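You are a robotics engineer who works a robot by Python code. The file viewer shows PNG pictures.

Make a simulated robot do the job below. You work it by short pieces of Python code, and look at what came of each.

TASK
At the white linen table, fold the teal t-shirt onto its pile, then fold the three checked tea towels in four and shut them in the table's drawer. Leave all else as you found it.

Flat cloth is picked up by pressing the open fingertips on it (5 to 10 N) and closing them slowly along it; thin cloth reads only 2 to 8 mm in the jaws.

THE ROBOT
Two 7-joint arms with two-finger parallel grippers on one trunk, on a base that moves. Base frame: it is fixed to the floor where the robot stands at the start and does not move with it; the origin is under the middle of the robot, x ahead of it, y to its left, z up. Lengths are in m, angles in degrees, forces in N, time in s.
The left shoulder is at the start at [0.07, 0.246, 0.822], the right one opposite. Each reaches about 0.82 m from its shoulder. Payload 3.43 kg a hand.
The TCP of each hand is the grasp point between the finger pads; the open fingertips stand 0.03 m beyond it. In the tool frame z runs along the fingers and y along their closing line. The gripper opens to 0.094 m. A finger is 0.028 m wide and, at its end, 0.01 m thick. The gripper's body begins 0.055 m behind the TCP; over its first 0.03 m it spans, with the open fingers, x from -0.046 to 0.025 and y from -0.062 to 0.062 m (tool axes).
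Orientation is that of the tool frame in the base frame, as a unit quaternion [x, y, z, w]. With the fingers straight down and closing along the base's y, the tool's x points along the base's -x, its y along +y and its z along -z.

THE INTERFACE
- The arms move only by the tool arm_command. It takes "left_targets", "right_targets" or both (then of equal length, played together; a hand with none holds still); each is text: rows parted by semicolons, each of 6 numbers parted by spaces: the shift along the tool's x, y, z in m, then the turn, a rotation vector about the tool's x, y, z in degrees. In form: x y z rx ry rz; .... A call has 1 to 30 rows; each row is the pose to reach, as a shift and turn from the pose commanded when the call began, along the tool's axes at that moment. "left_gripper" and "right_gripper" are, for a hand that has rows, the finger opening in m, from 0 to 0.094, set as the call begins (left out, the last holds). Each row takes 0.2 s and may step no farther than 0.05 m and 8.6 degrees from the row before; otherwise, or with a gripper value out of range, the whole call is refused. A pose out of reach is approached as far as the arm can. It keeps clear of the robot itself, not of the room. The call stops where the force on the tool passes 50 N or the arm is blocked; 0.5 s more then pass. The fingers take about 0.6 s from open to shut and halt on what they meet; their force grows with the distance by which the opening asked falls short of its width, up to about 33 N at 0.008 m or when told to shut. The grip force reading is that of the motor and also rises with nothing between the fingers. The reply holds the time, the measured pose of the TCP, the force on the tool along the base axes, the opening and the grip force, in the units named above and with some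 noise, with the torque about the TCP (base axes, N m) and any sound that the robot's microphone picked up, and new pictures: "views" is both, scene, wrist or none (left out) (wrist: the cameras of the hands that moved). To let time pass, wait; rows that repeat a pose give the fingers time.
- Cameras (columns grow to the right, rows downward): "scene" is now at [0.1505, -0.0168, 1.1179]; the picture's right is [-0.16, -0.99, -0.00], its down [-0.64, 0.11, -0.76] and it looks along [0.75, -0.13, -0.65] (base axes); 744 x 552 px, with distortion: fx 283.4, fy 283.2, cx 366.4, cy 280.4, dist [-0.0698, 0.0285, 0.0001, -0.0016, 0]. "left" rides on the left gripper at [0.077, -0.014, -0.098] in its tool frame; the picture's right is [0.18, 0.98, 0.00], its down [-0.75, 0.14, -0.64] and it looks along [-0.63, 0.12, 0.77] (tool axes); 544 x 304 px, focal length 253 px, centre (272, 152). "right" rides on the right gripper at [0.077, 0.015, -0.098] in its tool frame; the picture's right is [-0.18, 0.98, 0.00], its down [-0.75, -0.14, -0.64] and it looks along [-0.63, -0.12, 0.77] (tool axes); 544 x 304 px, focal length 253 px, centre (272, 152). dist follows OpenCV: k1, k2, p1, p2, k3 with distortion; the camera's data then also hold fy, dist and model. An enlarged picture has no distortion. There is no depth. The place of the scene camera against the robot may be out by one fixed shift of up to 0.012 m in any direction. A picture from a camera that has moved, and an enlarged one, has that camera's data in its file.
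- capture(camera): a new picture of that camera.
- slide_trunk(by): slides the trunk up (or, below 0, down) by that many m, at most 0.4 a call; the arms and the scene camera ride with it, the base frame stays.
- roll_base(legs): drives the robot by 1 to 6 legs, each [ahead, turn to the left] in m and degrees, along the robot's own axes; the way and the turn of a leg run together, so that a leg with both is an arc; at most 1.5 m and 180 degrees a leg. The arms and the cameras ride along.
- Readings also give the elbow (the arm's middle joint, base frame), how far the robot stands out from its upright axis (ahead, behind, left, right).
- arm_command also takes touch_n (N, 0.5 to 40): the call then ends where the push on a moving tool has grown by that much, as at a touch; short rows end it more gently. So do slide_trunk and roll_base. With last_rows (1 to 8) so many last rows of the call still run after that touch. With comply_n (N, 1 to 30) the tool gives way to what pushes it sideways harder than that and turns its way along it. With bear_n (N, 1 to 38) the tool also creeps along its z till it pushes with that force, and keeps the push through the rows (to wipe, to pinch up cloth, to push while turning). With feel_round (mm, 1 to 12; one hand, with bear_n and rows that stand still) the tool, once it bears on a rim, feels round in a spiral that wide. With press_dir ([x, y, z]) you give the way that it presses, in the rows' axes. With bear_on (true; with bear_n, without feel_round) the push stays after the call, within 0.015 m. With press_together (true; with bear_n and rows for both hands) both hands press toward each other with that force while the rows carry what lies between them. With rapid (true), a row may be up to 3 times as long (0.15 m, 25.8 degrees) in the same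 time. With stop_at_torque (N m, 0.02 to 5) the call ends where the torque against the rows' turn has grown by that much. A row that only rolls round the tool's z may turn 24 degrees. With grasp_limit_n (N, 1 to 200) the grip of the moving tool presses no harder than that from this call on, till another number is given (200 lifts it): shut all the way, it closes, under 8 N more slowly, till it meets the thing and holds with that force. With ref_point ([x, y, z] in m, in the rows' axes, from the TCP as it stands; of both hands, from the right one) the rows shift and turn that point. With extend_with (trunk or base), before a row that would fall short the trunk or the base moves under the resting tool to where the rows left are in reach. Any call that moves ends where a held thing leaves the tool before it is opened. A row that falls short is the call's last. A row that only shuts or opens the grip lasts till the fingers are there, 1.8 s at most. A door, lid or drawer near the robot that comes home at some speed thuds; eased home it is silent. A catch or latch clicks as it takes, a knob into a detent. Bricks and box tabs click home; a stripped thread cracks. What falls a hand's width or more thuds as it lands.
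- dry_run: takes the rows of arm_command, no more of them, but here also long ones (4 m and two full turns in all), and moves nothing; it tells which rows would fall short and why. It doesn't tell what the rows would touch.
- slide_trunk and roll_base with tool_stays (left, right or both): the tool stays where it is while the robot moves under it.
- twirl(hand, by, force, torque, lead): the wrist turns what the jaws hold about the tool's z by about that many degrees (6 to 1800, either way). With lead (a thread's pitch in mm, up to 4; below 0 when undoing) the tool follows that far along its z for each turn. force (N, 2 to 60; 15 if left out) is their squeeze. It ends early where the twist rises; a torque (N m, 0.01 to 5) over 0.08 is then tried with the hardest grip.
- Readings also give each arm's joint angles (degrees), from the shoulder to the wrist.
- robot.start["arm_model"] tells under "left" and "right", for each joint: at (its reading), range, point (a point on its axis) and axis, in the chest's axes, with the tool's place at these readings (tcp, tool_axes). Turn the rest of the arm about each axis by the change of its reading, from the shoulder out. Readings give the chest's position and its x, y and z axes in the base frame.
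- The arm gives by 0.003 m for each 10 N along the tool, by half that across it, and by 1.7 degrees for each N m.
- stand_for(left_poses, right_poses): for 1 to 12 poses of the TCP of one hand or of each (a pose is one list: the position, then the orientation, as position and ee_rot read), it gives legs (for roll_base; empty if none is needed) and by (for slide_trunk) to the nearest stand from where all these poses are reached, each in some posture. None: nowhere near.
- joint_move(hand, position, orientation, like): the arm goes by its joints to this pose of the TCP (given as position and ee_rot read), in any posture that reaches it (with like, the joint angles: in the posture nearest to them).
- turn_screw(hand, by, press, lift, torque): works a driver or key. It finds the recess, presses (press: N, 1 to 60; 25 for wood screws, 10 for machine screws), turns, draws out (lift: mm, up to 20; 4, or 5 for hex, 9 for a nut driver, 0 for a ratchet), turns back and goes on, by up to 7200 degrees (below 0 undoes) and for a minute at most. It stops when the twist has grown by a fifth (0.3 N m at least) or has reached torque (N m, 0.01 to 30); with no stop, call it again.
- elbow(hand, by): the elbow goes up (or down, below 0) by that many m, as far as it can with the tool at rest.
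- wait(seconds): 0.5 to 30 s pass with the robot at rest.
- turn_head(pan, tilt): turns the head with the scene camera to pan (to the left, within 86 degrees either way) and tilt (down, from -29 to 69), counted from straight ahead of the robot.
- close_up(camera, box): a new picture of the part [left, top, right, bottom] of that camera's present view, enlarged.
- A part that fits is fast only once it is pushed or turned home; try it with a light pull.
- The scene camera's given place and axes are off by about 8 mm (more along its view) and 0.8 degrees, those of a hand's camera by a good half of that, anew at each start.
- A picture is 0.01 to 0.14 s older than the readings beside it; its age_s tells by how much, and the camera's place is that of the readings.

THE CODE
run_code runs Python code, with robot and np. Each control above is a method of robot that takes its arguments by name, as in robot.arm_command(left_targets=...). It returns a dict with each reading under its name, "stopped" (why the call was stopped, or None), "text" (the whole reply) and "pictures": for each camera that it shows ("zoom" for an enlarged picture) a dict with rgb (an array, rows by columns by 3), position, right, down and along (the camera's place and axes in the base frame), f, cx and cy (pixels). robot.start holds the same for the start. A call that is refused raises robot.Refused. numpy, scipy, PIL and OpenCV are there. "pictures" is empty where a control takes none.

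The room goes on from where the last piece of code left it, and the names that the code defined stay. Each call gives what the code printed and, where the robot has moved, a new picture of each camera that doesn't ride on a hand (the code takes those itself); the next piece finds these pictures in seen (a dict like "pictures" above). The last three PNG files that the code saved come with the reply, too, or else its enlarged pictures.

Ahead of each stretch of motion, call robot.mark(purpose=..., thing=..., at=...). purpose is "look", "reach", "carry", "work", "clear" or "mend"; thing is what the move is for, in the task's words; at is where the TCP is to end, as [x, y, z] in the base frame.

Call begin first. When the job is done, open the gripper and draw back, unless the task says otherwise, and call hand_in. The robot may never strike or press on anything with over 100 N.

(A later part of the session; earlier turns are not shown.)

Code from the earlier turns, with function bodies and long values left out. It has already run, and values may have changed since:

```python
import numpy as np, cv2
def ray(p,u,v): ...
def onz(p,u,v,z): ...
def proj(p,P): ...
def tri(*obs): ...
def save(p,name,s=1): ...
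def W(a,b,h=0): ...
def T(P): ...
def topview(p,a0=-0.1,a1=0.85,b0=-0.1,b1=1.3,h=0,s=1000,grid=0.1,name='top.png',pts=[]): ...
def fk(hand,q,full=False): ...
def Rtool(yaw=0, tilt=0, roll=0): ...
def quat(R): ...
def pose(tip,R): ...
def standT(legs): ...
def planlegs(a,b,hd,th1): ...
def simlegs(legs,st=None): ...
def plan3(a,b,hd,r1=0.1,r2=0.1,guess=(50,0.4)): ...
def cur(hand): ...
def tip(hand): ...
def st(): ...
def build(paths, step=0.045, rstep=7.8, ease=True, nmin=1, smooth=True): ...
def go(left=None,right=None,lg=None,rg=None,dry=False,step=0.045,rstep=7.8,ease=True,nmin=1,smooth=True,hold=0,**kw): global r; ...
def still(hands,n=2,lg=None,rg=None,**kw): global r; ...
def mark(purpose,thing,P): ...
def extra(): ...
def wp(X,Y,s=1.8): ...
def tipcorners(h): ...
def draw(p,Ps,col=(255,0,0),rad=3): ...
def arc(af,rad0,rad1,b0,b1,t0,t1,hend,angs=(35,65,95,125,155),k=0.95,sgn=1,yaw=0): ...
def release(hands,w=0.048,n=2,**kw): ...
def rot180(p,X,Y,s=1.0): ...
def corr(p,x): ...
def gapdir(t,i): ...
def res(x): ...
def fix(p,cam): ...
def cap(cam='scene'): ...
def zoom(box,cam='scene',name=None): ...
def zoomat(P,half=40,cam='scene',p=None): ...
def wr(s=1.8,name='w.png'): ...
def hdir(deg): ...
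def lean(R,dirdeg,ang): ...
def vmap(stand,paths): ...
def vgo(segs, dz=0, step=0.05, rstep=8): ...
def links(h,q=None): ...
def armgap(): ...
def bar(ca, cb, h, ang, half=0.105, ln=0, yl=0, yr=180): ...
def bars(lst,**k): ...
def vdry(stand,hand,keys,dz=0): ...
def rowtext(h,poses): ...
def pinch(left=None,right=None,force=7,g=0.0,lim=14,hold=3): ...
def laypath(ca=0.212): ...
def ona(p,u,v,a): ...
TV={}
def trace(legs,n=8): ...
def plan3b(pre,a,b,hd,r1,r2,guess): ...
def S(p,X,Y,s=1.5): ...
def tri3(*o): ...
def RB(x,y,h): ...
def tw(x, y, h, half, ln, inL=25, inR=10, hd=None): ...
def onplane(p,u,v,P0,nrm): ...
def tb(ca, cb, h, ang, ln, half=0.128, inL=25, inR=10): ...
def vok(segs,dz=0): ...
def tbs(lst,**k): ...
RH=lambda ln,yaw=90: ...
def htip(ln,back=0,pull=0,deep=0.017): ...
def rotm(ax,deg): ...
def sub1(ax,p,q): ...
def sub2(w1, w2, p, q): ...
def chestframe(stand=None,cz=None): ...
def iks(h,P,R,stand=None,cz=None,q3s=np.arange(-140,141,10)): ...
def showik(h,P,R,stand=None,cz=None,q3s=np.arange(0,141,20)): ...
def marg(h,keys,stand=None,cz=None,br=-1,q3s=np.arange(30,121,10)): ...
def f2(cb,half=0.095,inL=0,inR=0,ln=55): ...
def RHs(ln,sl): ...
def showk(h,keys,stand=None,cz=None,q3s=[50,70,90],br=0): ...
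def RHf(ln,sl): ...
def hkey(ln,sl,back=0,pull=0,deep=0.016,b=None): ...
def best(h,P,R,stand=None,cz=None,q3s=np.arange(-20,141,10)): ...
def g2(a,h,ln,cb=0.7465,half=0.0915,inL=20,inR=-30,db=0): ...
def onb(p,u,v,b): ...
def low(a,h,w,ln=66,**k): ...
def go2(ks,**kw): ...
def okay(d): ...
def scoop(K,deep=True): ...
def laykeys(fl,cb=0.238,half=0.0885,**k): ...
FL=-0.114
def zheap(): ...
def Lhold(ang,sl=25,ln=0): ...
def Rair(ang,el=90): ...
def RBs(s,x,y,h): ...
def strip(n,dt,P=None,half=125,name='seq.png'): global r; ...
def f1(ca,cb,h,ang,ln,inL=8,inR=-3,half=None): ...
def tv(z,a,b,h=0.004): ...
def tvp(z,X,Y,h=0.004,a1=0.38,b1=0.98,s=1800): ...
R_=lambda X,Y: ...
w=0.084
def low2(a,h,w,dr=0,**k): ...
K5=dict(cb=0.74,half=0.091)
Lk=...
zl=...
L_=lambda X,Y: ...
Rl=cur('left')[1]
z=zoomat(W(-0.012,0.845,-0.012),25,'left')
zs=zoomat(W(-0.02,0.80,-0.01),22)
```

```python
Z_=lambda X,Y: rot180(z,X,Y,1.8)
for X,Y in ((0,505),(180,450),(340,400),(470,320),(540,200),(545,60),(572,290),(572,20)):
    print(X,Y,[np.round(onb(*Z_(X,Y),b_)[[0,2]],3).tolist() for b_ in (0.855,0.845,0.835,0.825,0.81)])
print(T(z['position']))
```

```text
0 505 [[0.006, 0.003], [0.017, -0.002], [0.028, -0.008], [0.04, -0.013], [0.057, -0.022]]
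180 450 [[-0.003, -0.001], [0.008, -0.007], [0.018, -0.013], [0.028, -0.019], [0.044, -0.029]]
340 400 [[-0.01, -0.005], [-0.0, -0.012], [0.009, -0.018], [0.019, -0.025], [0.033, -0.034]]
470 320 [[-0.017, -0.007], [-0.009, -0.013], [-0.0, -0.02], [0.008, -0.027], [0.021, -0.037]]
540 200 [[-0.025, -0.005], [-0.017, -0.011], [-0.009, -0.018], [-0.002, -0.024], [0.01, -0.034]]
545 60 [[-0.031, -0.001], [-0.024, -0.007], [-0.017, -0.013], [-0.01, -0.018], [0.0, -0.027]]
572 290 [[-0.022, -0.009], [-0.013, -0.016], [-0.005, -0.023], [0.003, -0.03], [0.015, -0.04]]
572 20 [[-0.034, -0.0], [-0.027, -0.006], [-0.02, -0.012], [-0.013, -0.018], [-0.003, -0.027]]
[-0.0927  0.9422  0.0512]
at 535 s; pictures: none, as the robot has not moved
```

```python
go(left=[g2(-0.001,0.012,66,**K5)[0]],lg=0.034,nmin=2,ease=False)
z=zoomat(W(-0.015,0.845,0.0),38,'left'); save(z['rgb'][::-1,::-1],'z.png',1.8); st()
```

```text
left tip [-0.0011  0.8309  0.0128] zdir [ 0.86 -0.34 -0.38] w 0.0344 gf 0.1 F [2.5, 0.8, -1.1] q [61.9, 9.2, 55.8, 108.9, -139.5, -134.9, 91.4] elb [0.02 1.12 0.24]
right tip [-0.016   0.6489  0.0043] zdir [ 0.79 -0.5  -0.35] w 0.0073 gf 18.9 F [0.5, -0.3, 0.2] q [85.5, 21.1, 30.1, 117.4, -141.7, -120.6, 86.9] elb [-0.2   0.55  0.35]
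t 535.8 stopped None base [ -0.3748   0.9957 -23.5454] chest z 1.2145
at 536 s; pictures: scene, z.png
```

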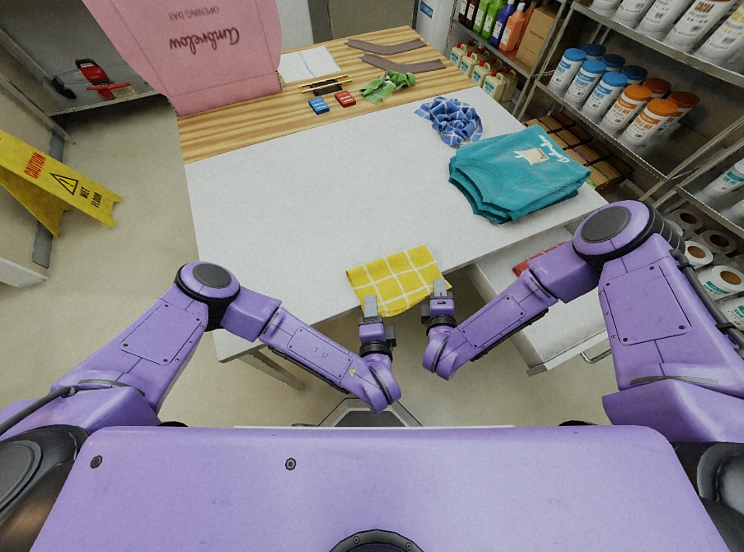

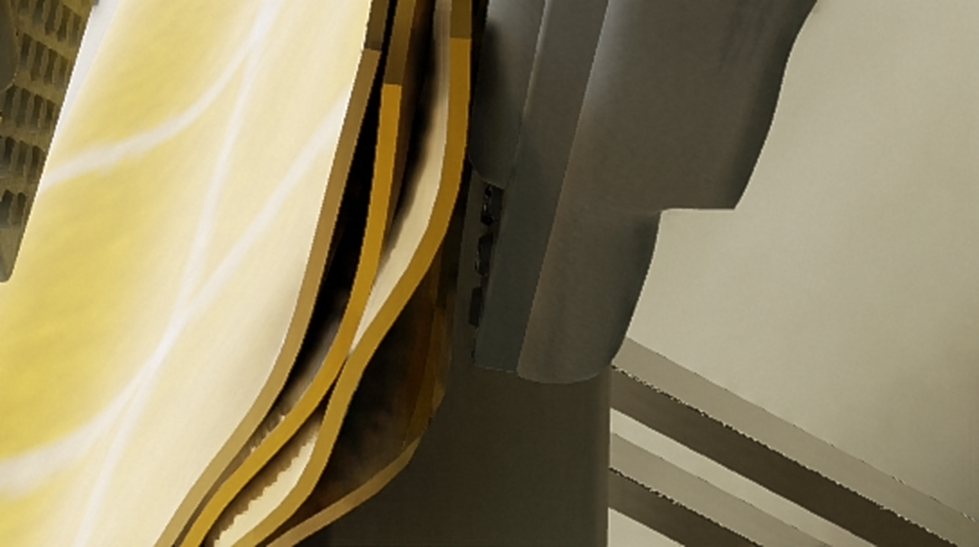

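```python
go(left=[g2(-0.005,0.007,66,**K5)[0]],lg=0,nmin=4,hold=2,ease=False,grasp_limit_n=18)
st()
def g3(a,h,ln,da=0.008,**k): return (g2(a+da*np.sin(np.radians(ln)),h-da*np.cos(np.radians(ln)),ln,**k)[0],g2(a,h,ln,**k)[1])
K4=dict(cb=0.74,half=0.0905)
lift=[g3(-0.012,0.03,58,**K4),g3(0.012,0.11,35,**K4),g3(0.015,0.235,10,**K4)]
if okay(go2(lift,dry=True)):
    mark('carry','yellow checked tea towel, folded',W(-0.135,0.15,FL+0.03))
    go2(lift,step=0.035)
    st(); wr()
    z=zoomat(W(0.015,0.74,0.17),60); save(z,'z2.png',1.3)
```

```text
left tip [-0.005   0.8307  0.0063] zdir [ 0.86 -0.34 -0.38] w 0.0073 gf 18.2 F [2.8, 0.4, -1.3] q [61.1, 8.5, 55.2, 107.8, -140.1, -134.7, 92.1] elb [0.02 1.12 0.24]
right tip [-0.016   0.6489  0.0043] zdir [ 0.79 -0.5  -0.35] w 0.0073 gf 19.0 F [0.6, -0.3, 0.2] q [85.5, 21.1, 30.0, 117.4, -141.7, -120.6, 86.9] elb [-0.2   0.55  0.35]
t 537.4 stopped None base [ -0.3748   0.9957 -23.5454] chest z 1.2145
9 rows: every row is in reach
left tip [0.0159 0.8314 0.2278] zdir [ 0.17 -0.34 -0.92] w 0.0071 gf 17.2 F [0.8, 0.6, -0.5] q [92.9, 35.8, 94.7, 125.6, -73.6, -95.0, 51.8] elb [0.07 1.23 0.41]
right tip [0.0149 0.6499 0.2348] zdir [ 0.15 -0.5  -0.85] w 0.0073 gf 18.0 F [-0.3, 0.5, -0.2] q [134.7, 25.0, 50.8, 116.0, -57.7, -93.9, -4.4] elb [-0.26  0.57  0.57]
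t 539.7 stopped None base [ -0.3748   0.9958 -23.5454] chest z 1.2147
at 541 s; pictures: scene, w.png, z2.png
```

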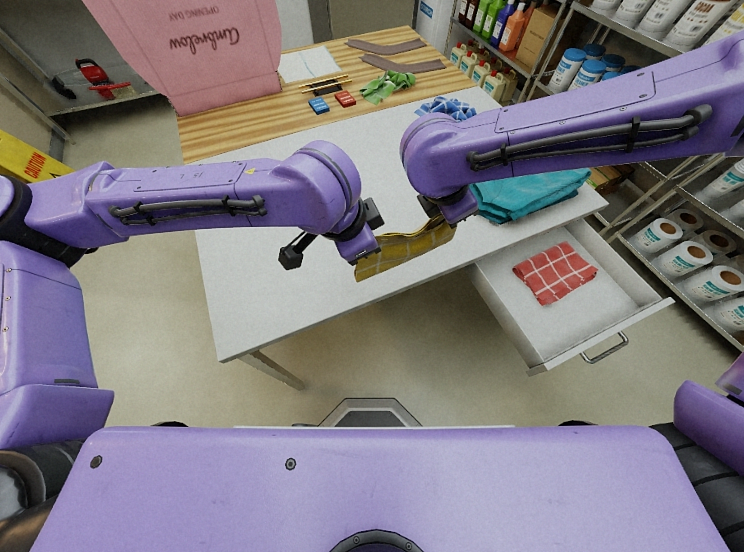

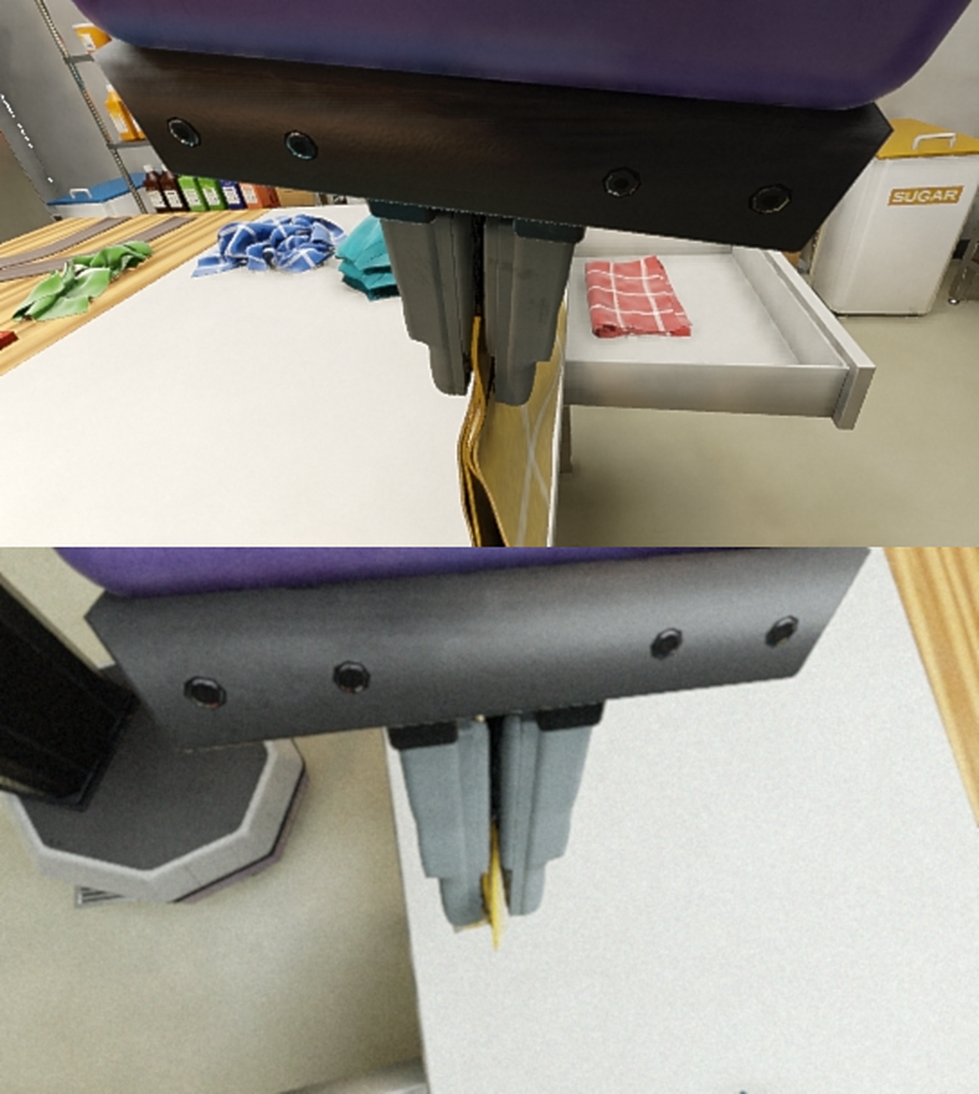

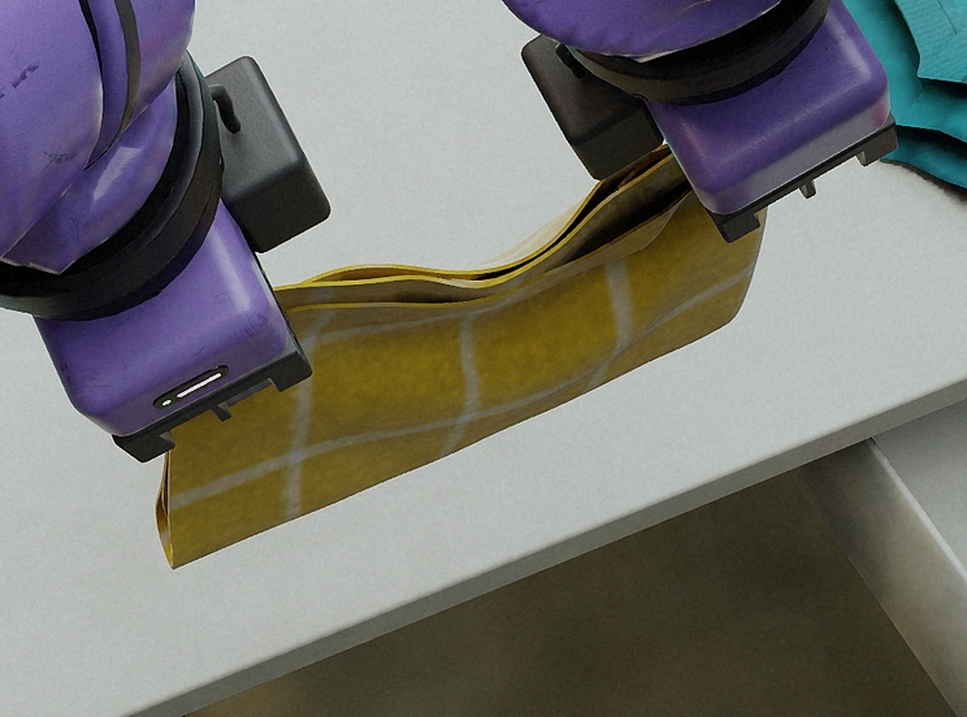

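```python
st()
```

```text
left tip [0.0159 0.8314 0.2278] zdir [ 0.17 -0.34 -0.92] w 0.0071 gf 17.2 F [0.8, 0.6, -0.5] q [92.9, 35.8, 94.7, 125.6, -73.6, -95.0, 51.8] elb [0.07 1.23 0.41]
right tip [0.0149 0.6499 0.2348] zdir [ 0.15 -0.5  -0.85] w 0.0073 gf 18.0 F [-0.3, 0.5, -0.2] q [134.7, 25.0, 50.8, 116.0, -57.7, -93.9, -4.4] elb [-0.26  0.57  0.57]
t 539.7 stopped None base [ -0.3748   0.9958 -23.5454] chest z 1.2147
at 541 s; pictures: none, as the robot has not moved
```

```python
print(simlegs([[0.298,-54]]))
S1=tuple(simlegs([[0.298,-54]]))
K=dict(cb=0.24,half=0.0905)
dz=0.012
ks=[tb(-0.115,0.27,0.18,63,10,half=.0905,inL=20,inR=-30),g3(-0.06,0.11,13,**K),g3(-0.027,FL+0.14+dz,18,**K),g3(-0.032,FL+0.10+dz,22,**K),g3(-0.082,FL+0.06+dz,30,**K),g3(-0.125,FL+0.024+dz,37,**K)]
print(vok([(S1,[k[0] for k in ks],[k[1] for k in ks])]))
p=cap('scene') if True else None
print(type(p))
from PIL import Image
Image.fromarray(p['rgb']).save('s.png')
```

```text
[ -0.1924   0.7741 -77.5454]
OK
<class 'dict'>
at 542 s; pictures: scene, s.png
```

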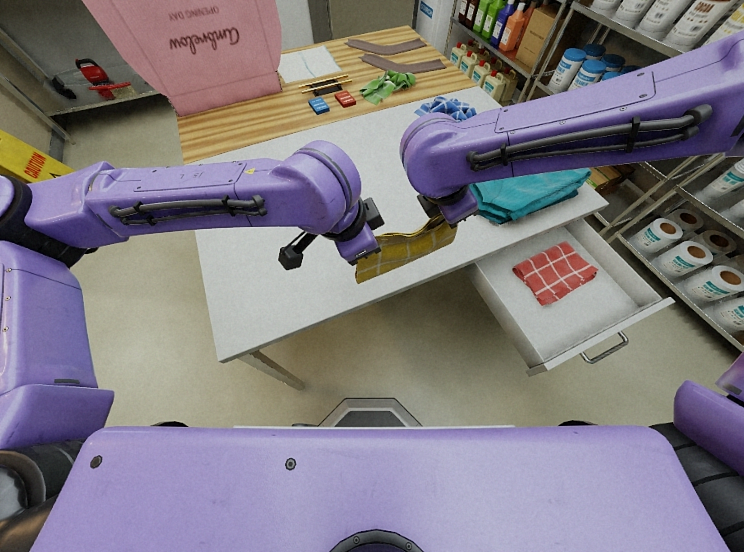

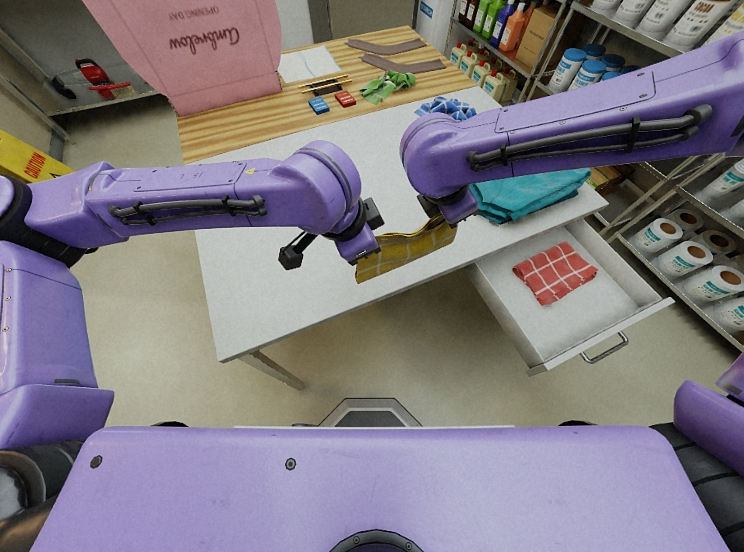

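```python
mark('carry','yellow tea towel',W(-0.115,0.27,0.21))
r=robot.roll_base(legs=[[0.298,-54]]); st()
```

```text
left tip [-0.1016  0.3612  0.227 ] zdir [-0.18 -0.33 -0.92] w 0.0069 gf 16.6 F [1.2, -0.1, 0.0] q [92.3, 35.3, 94.6, 123.3, -73.5, -94.4, 49.7] elb [0.25 0.55 0.41]
right tip [-0.2498  0.256   0.2338] zdir [-0.31 -0.42 -0.85] w 0.0073 gf 18.6 F [-0.1, 0.0, -0.3] q [133.3, 24.6, 50.5, 113.9, -58.2, -93.6, -5.9] elb [-0.47  0.43  0.57]
t 545.4 stopped None base [ -0.1978   0.7789 -77.9454] chest z 1.2129
at 546 s; pictures: scene
```

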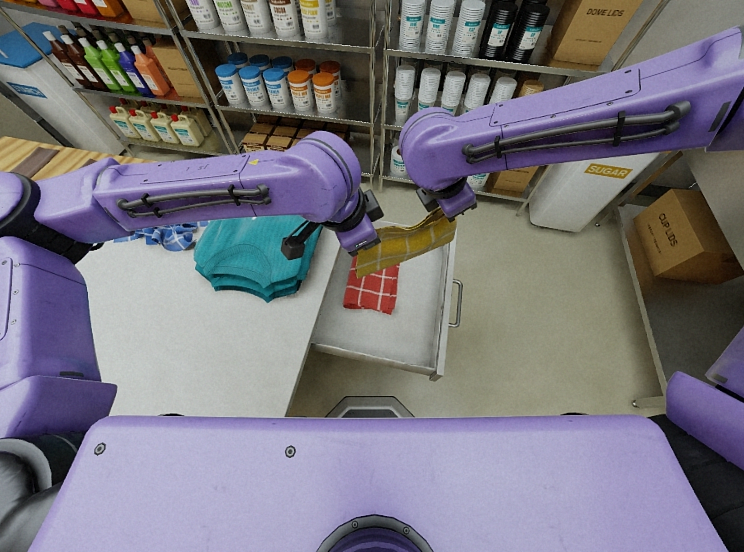

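```python
K=dict(cb=0.24,half=0.0905)
ks=[tb(-0.115,0.27,0.18,63,10,half=.0905,inL=20,inR=-30),g3(-0.06,0.11,13,**K),g3(-0.027,FL+0.155,18,**K)]
d=go2(ks,dry=True)
if okay(d):
    mark('carry','yellow tea towel',W(-0.03,0.24,FL+0.18))
    go2(ks); st()
    p=cap('scene')
    z=zoomat(W(-0.07,0.24,-0.05),0.2,'scene')
    wr()
```

```text
10 rows: every row is in reach
left tip [-0.0234  0.3287  0.0342] zdir [ 0.29 -0.34 -0.89] w 0.0069 gf 16.3 F [0.3, -0.8, -1.5] q [83.9, 23.3, 69.2, 107.2, -96.6, -99.1, 107.7] elb [0.21 0.51 0.35]
right tip [-0.0264  0.1474  0.042 ] zdir [ 0.27 -0.5  -0.82] w 0.0073 gf 17.6 F [-0.3, -0.7, -0.1] q [89.4, 5.7, 60.2, 69.0, -102.6, -49.3, -65.6] elb [-0.36  0.37  0.38]
t 551.3 stopped None base [ -0.1978   0.7789 -77.9454] chest z 1.2126
at 551 s; pictures: scene, w.png
```

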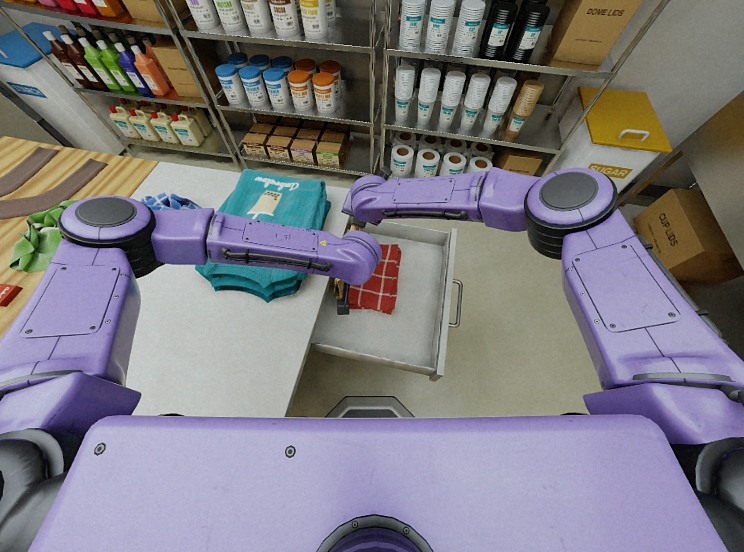

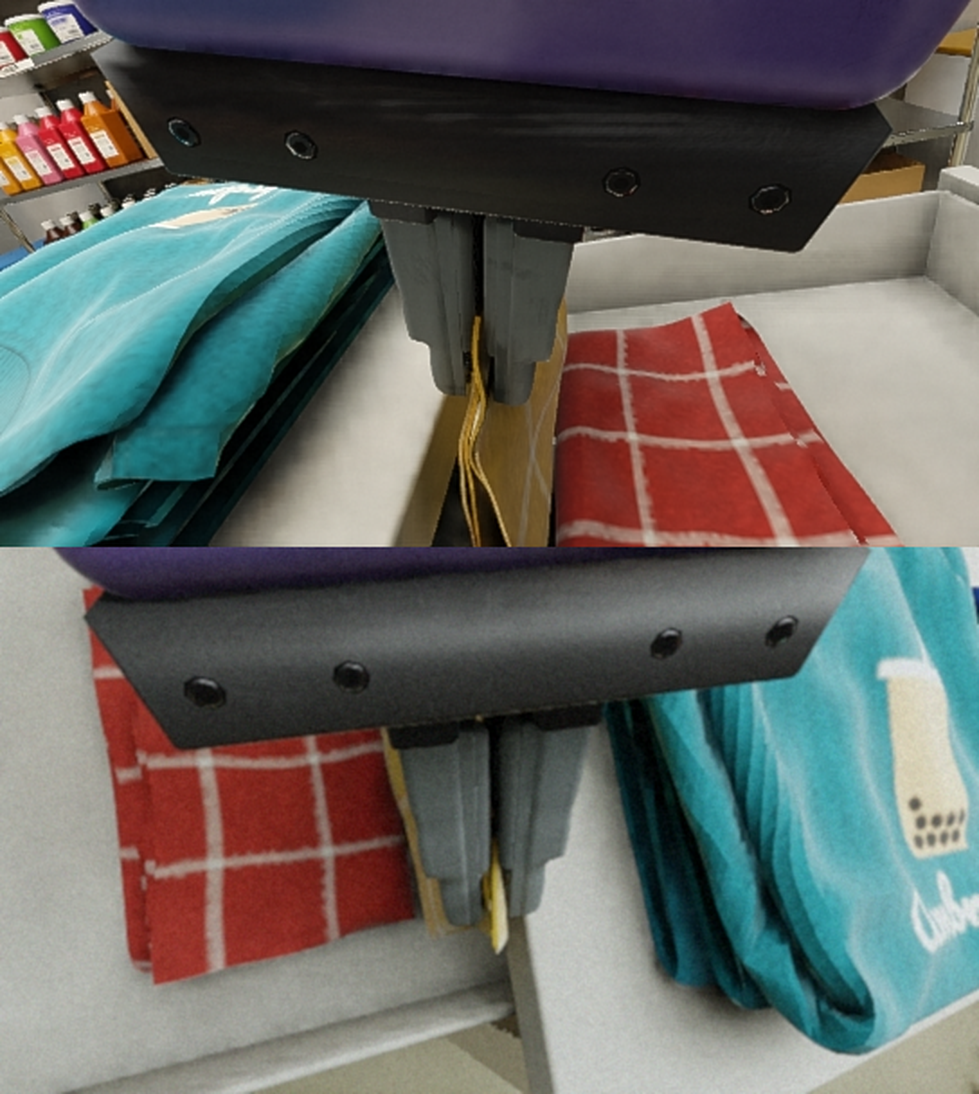

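```python
ks=[g3(-0.033,FL+0.115,22,**K),g3(-0.083,FL+0.072,30,**K),g3(-0.130,FL+0.038,37,**K)]
d=go2(ks,dry=True)
if okay(d):
    mark('carry','yellow tea towel',W(-0.145,0.24,FL+0.06))
    go2(ks,step=0.028); st()
    p=cap('scene')
    wr()
```

```text
5 rows: every row is in reach
left tip [-0.1256  0.3302 -0.082 ] zdir [ 0.57 -0.34 -0.75] w 0.0069 gf 16.8 F [0.2, -1.4, -1.4] q [64.9, -14.9, 59.2, 62.2, -95.6, -109.9, 112.1] elb [0.01 0.51 0.26]
right tip [-0.1303  0.1496 -0.0758] zdir [ 0.52 -0.5  -0.69] w 0.0071 gf 18.5 F [-1.0, -0.9, 0.1] q [67.0, 27.9, 68.6, 73.2, -153.6, -20.0, -50.6] elb [-0.48  0.4   0.28]
t 553.7 stopped None base [ -0.1978   0.7789 -77.9454] chest z 1.2121
at 554 s; pictures: scene, w.png
```

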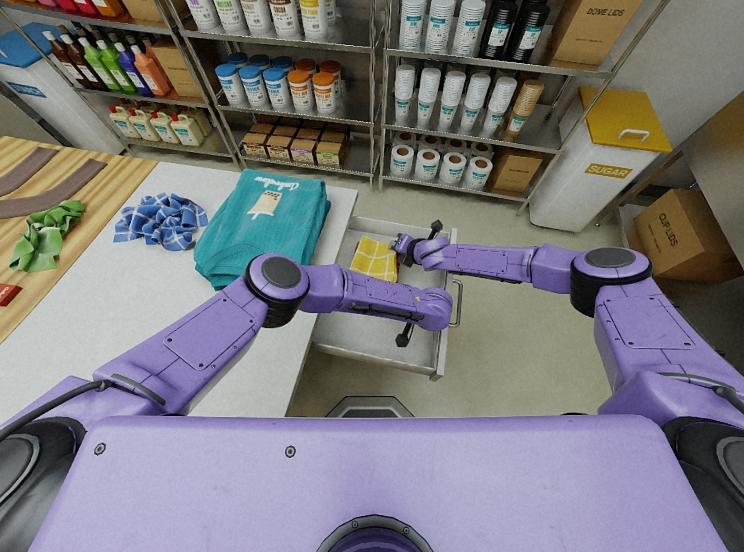

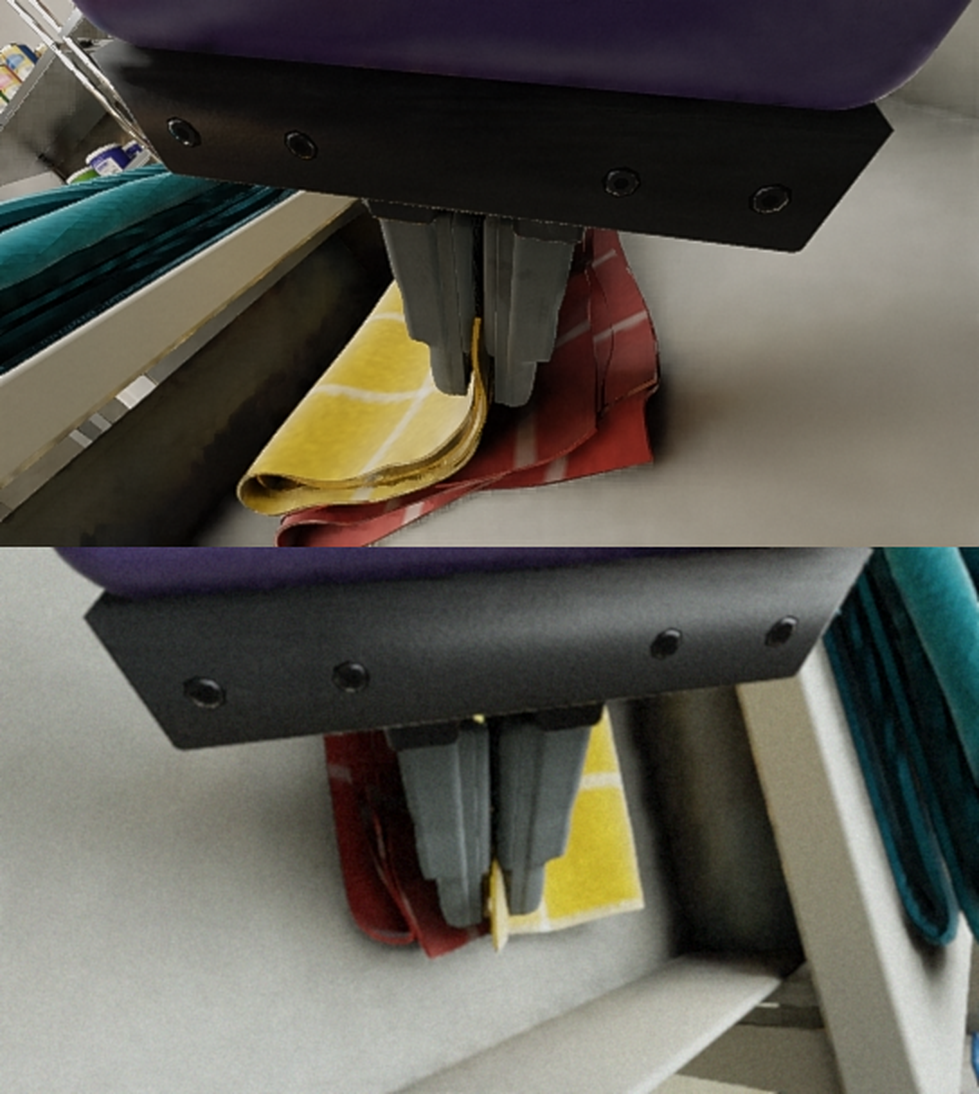

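```python
ks=[g3(-0.141,FL+0.042,37,**K),g3(-0.171,FL+0.060,35,db=.012,**K),g3(-0.180,FL+0.115,25,db=.02,**K),g2(-0.16,0.07,15,db=.03,**K)]
d=go2(ks,dry=True)
if okay(d):
    mark('clear','yellow tea towel',W(-0.17,0.27,0.10))
    release(['left','right'],0.02,2,grasp_limit_n=200)
    go2(ks,step=0.03); st()
    p=cap('scene')
    z=zoomat(W(-0.09,0.24,-0.09),0.2,'scene')
    wr()
```

```text
6 rows: every row is in reach
left tip [-0.1595  0.3615  0.0695] zdir [ 0.24 -0.34 -0.91] w 0.0199 gf 0.1 F [0.6, -0.7, -1.1] q [81.2, 4.0, 76.8, 101.7, -85.4, -112.7, 123.2] elb [0.11 0.48 0.34]
right tip [-0.1612  0.179   0.0704] zdir [ 0.23 -0.5  -0.84] w 0.0202 gf 0.1 F [-0.9, -0.1, -0.1] q [99.6, 31.0, 55.9, 100.5, -110.5, -53.2, -59.6] elb [-0.49  0.38  0.42]
t 561.8 stopped None base [ -0.1978   0.7789 -77.9454] chest z 1.213
Traceback (most recent call last):
  File "code204", line 8, in <module>
    z=zoomat(W(-0.09,0.24,-0.09),0.2,'scene')
  File "code32", line 46, in zoomat
    return zoom([u-hw,v-half,u+hw,v+half],cam)
  File "code32", line 38, in zoom
    z=fix(robot.close_up(camera=cam,box=[int(b) for b in box])['pictures']['zoom'],cam)
          ~~~~~~~~~~~~~~^^^^^^^^^^^^^^^^^^^^^^^^^^^^^^^^^^^^^^
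Refused: the box must be [left, top, right, bottom]
at 562 s; pictures: scene
```

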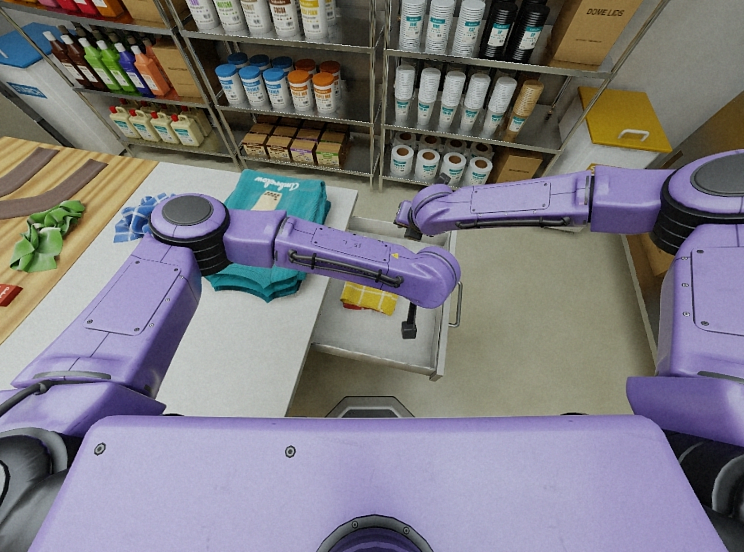

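```python
wr()
```

```text
at 562 s; pictures: w.png
```

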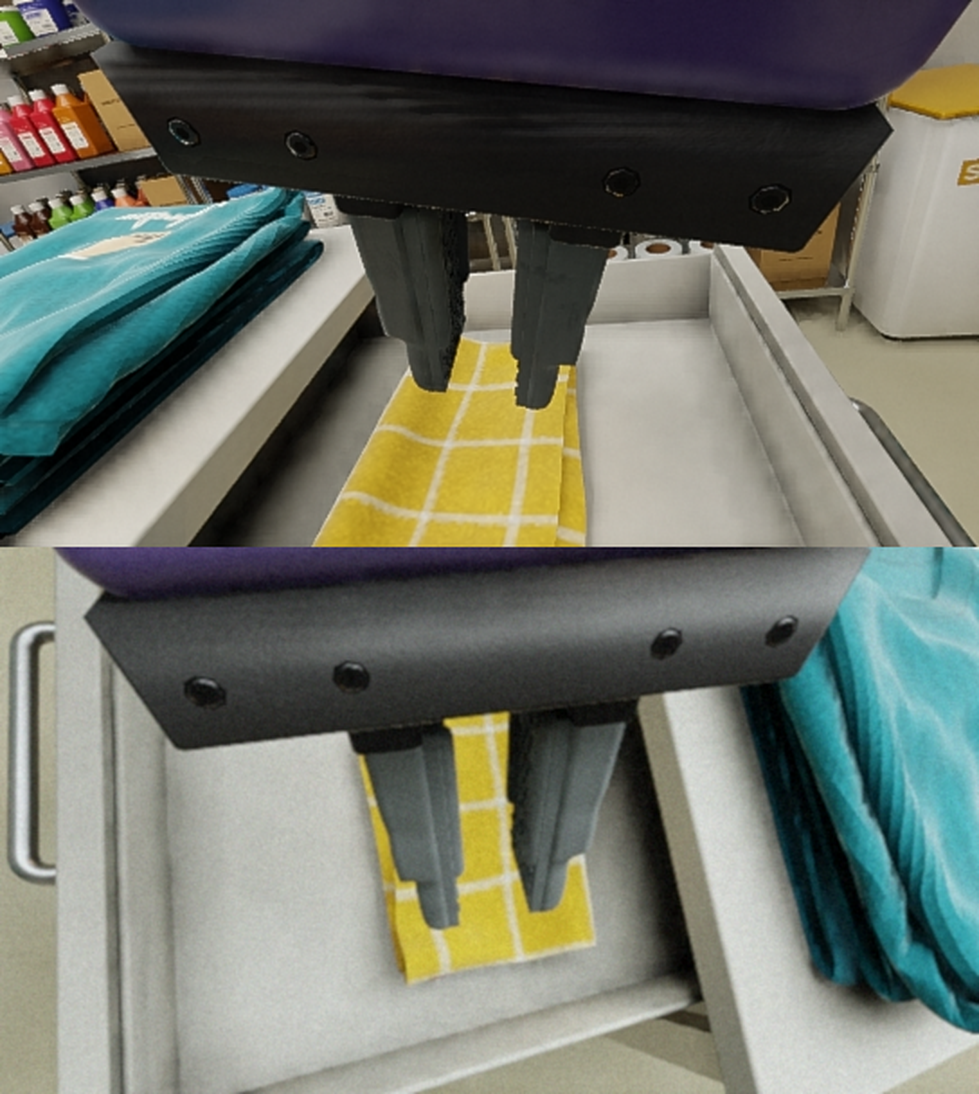

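```python
print(len(TV['b']))
for i,z in enumerate(TV['b']): print(i,T(z['position']),z['rgb'].shape,round(z['f']))
ims=[z['rgb'] for z in TV['b'][-4:]]
save(np.concatenate([np.concatenate(ims[:2],1),np.concatenate(ims[2:],1)],0),'b.png')
```

```text
6
0 [-0.1022  0.1537  0.6583] (552, 744, 3) 1651
1 [-0.0084  0.3404  0.598 ] (552, 744, 3) 1525
2 [-0.1738  0.649   0.6455] (552, 744, 3) 2425
3 [-0.0023  0.0911  0.2963] (304, 544, 3) 854
4 [-0.0196  0.5096  0.645 ] (552, 744, 3) 3192
5 [-0.0192  0.5096  0.6436] (552, 744, 3) 2231
Traceback (most recent call last):
  File "code206", line 4, in <module>
    save(np.concatenate([np.concatenate(ims[:2],1),np.concatenate(ims[2:],1)],0),'b.png')
                         ~~~~~~~~~~~~~~^^^^^^^^^^^
ValueError: all the input array dimensions except for the concatenation axis must match exactly, but along dimension 0, the array at index 0 has size 552 and the array at index 1 has size 304
at 562 s; pictures: none, as the robot has not moved
```

```python
ims=[TV['b'][i]['rgb'] for i in (0,1,2,5)]
save(np.concatenate([np.concatenate(ims[:2],1),np.concatenate(ims[2:],1)],0),'b.png')
save(TV['b'][4],'b4.png',1.5)
save(TV['b'][3],'b3.png',2)
```

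```text
at 562 s; pictures: b.png, b4.png, b3.png
```

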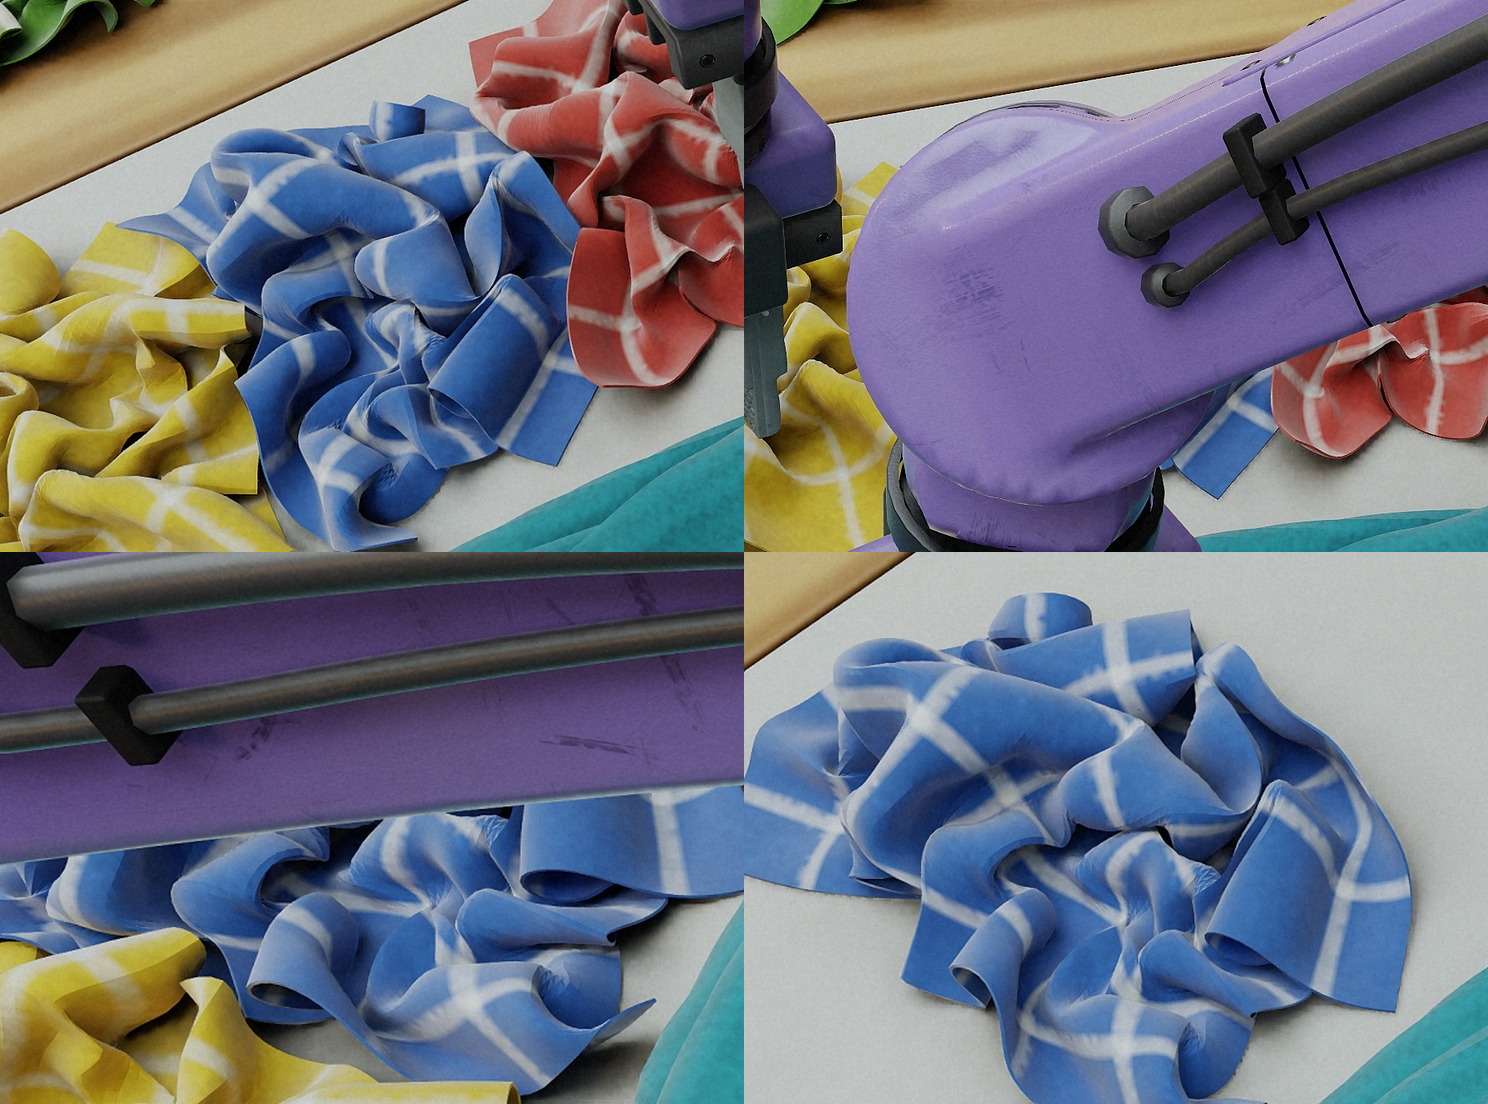

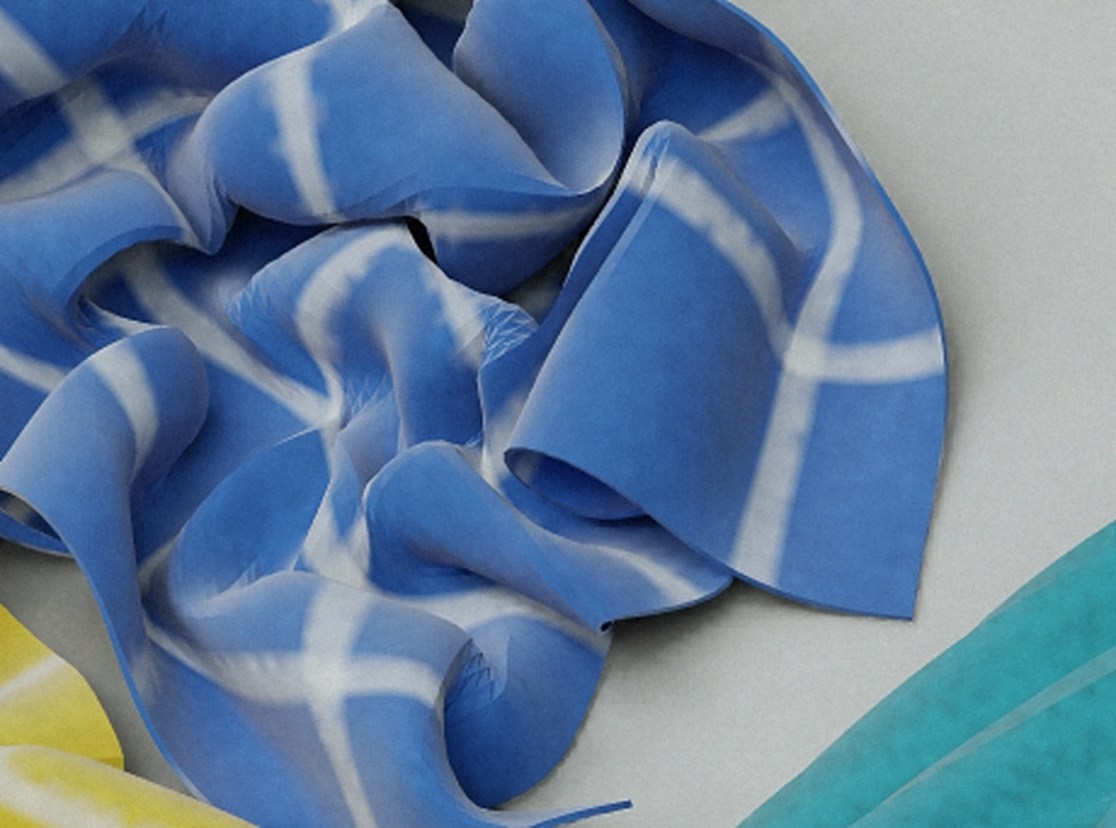

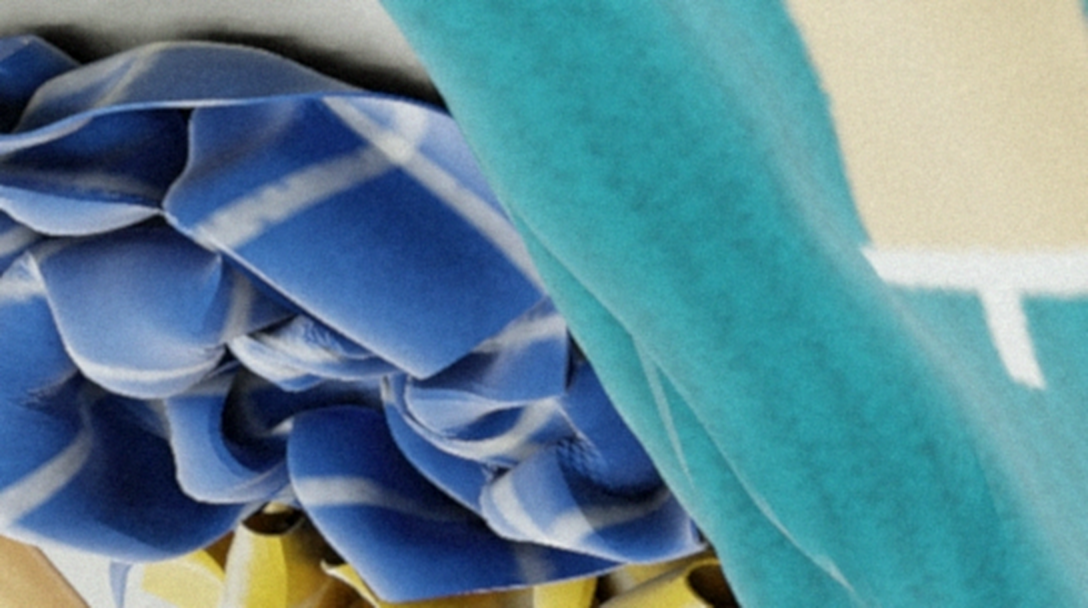

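```python
B=TV['b']
print('near-right corner'); tri3((B[0],557,466),(B[1],1218-744,498),(B[4],912/1.5,619/1.5),(B[5],1395-744,1012-552))
print('short edge stripe'); tri3((B[0],503,447),(B[4],752/1.5,580/1.5),(B[5],1320-744,992-552))
print('long edge stripe'); tri3((B[4],945/1.5,348/1.5),(B[5],1409-744,890-552),(B[0],596,380))
print('near-left corner'); tri3((B[0],416,540),(B[2],655,1001-552),(B[4],632/1.5,804/1.5),(B[3],422/2,377/2))
topview(B[5],0.36,0.74,0.12,0.42,0.005,2400,0.05,'t5.png')
topview(B[0],0.36,0.74,0.12,0.42,0.02,2400,0.05,'t0.png')
```

```text
near-right corner
[ 0.4229  0.2277 -0.0102] [0.0049 0.0042 0.0046 0.0046]
short edge stripe
[ 0.4424  0.243  -0.0031] [0.0045 0.0026 0.0019]
long edge stripe
[0.4452 0.1919 0.0054] [0.0015 0.0025 0.0036]
near-left corner
[0.4213 0.2826 0.017 ] [0.0125 0.0115 0.0153 0.0387]
at 562 s; pictures: t5.png, t0.png
```

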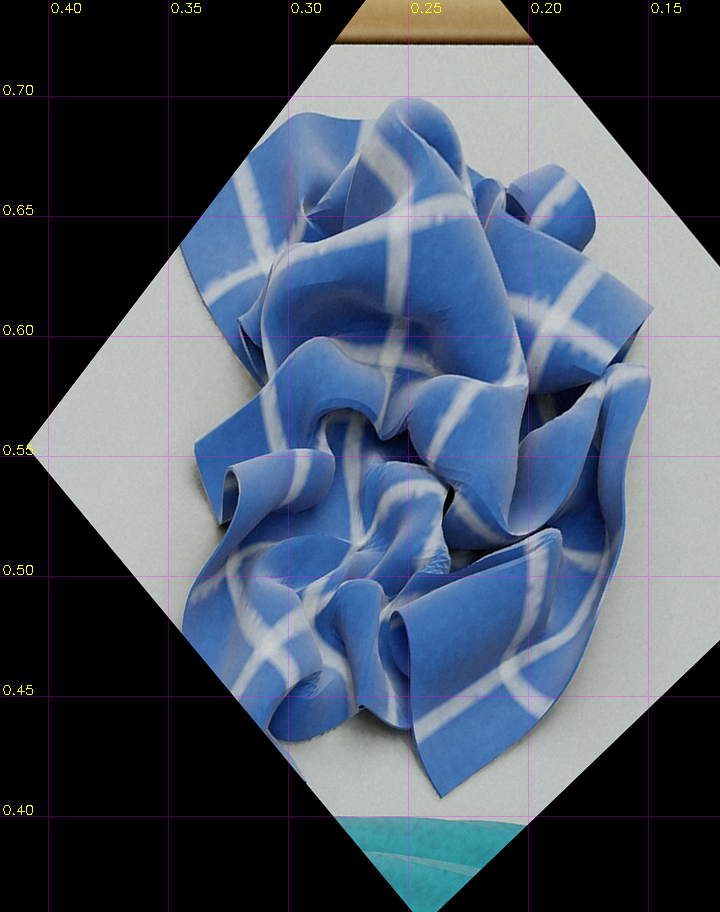

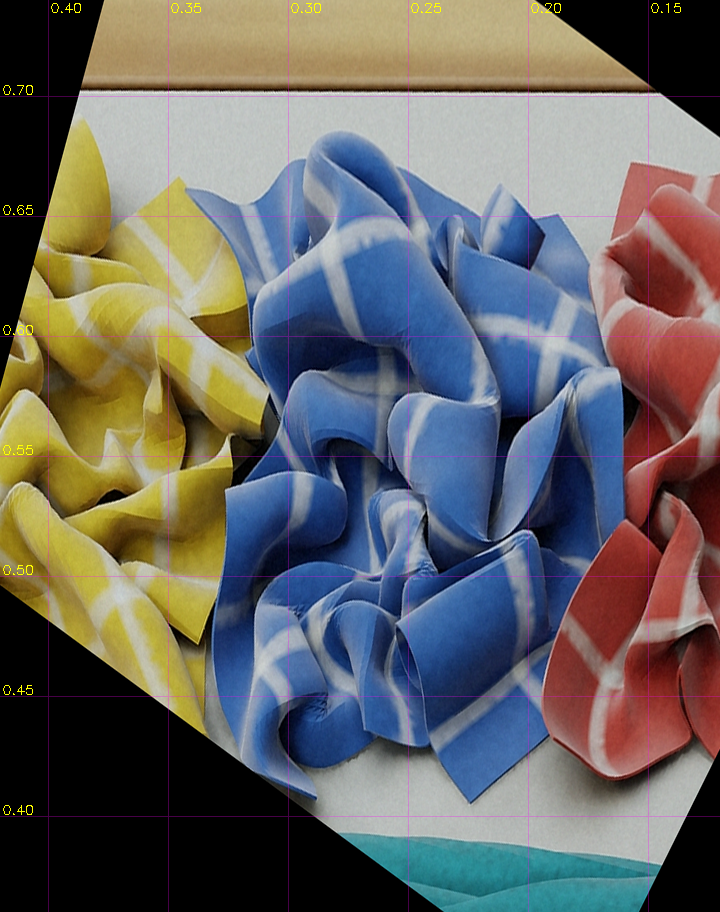

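```python
print('near-left corner'); tri3((B[0],416,540),(B[2],655,1001-552),(B[4],632/1.5,804/1.5))
def Rhold(ang,sl=10,ln=0): return lean(lean(Rtool(ang),ang,sl),ang-90,ln)
for hd,L_ in [(-20,0.17),(-25,0.17),(-25,0.19),(-30,0.17),(-30,0.19),(-35,0.17),(-35,0.19)]:
    s=tuple(simlegs([[L_,hd+77.95]]))
    print(np.round(s,3))
    for nm,h,P,R in [('R30,0','right',W(.43,.24,0),Rhold(30,0)),('R30,10','right',W(.43,.24,0),Rhold(30,10)),('R30,10,10','right',W(.43,.24,0),Rhold(30,10,10)),('Rout','right',W(.44,.17,0.06),Rhold(60,20,10)),
                     ('L85','left',W(.42,.30,.015),Lhold(85,20,12)),('L60','left',W(.42,.30,.015),Lhold(60,20,12)),('L110','left',W(.42,.30,.015),Lhold(110,20,12))]:
        print('   ',nm,best(h,P-0.03*R[:,2],R,s,1.213))
```

```text
near-left corner
[0.4128 0.2913 0.0114] [0.0009 0.0015 0.0022]
[ -0.091   0.656 -19.995]
    R30,0 (50, [75, 27, 90, 56, -69, -92, 7])
    R30,10 (59, [80, 36, 80, 68, -67, -74, 2])
    R30,10,10 (62, [79, 39, 80, 78, -83, -71, 13])
    Rout (63, [101, 40, 50, 65, -33, -56, -59])
    L85 (14, [72, -8, 90, 49, -92, -68, 2])
    L60 (12, [73, -10, 90, 38, -75, -67, -36])
    L110 (9, [71, -13, 90, 47, -102, -75, 36])
[ -0.096   0.651 -24.995]
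    R30,0 (37, [76, 14, 90, 43, -69, -93, 2])
    R30,10 (48, [75, 25, 90, 58, -71, -80, 0])
    R30,10,10 (52, [73, 29, 90, 70, -86, -77, 11])
    Rout (54, [94, 31, 60, 56, -36, -62, -58])
    L85 (25, [72, 2, 90, 60, -94, -69, 9])
    L60 (24, [73, 1, 90, 52, -78, -67, -29])
    L110 (20, [71, -2, 90, 58, -102, -78, 42])
[ -0.084   0.635 -24.995]
    R30,0 (41, [75, 18, 90, 52, -70, -93, 8])
    R30,10 (51, [74, 28, 90, 64, -73, -80, 5])
    R30,10,10 (54, [73, 31, 90, 75, -88, -78, 15])
    Rout (61, [85, 38, 80, 64, -54, -68, -47])
    L85 (29, [71, 6, 90, 68, -96, -70, 13])
    L60 (29, [73, 6, 90, 61, -81, -67, -24])
    L110 (24, [71, 1, 90, 66, -103, -80, 47])
[ -0.101   0.645 -29.995]
    R30,0 None
    R30,10 (36, [75, 13, 90, 45, -69, -81, -4])
    R30,10,10 (41, [74, 18, 90, 60, -85, -77, 6])
    Rout (41, [91, 19, 60, 43, -30, -66, -61])
    L85 (35, [72, 12, 90, 69, -95, -70, 14])
    L60 (35, [73, 12, 90, 63, -80, -66, -24])
    L110 (30, [71, 7, 90, 68, -102, -80, 47])
[ -0.089   0.63  -29.995]
    R30,0 (26, [75, 3, 90, 35, -69, -93, 1])
    R30,10 (39, [75, 16, 90, 53, -71, -81, 0])
    R30,10,10 (43, [73, 20, 90, 66, -87, -79, 11])
    Rout (49, [79, 26, 90, 53, -58, -75, -47])
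    L85 (38, [71, 15, 90, 76, -97, -71, 17])
    L60 (39, [73, 16, 90, 70, -82, -66, -20])
    L110 (33, [71, 10, 90, 74, -103, -82, 51])
[ -0.106   0.64  -34.995]
    R30,0 None
    R30,10 (18, [75, -4, 90, 22, -66, -82, -15])
    R30,10,10 (29, [74, 6, 90, 47, -84, -77, 0])
    Rout (17, [90, -3, 20, 19, 20, -72, -74])
    L85 (44, [72, 21, 90, 77, -96, -70, 17])
    L60 (45, [73, 22, 90, 71, -82, -65, -20])
    L110 (39, [72, 16, 90, 76, -102, -81, 52])
[ -0.095   0.624 -34.995]
    R30,0 None
    R30,10 (25, [75, 2, 90, 38, -70, -82, -5])
    R30,10,10 (31, [73, 8, 90, 55, -86, -78, 6])
    Rout (35, [80, 12, 90, 38, -56, -77, -52])
    L85 (48, [71, 25, 90, 83, -98, -71, 21])
    L60 (49, [72, 26, 90, 78, -84, -65, -17])
    L110 (43, [71, 20, 90, 82, -103, -83, 55])
at 562 s; pictures: none, as the robot has not moved
```

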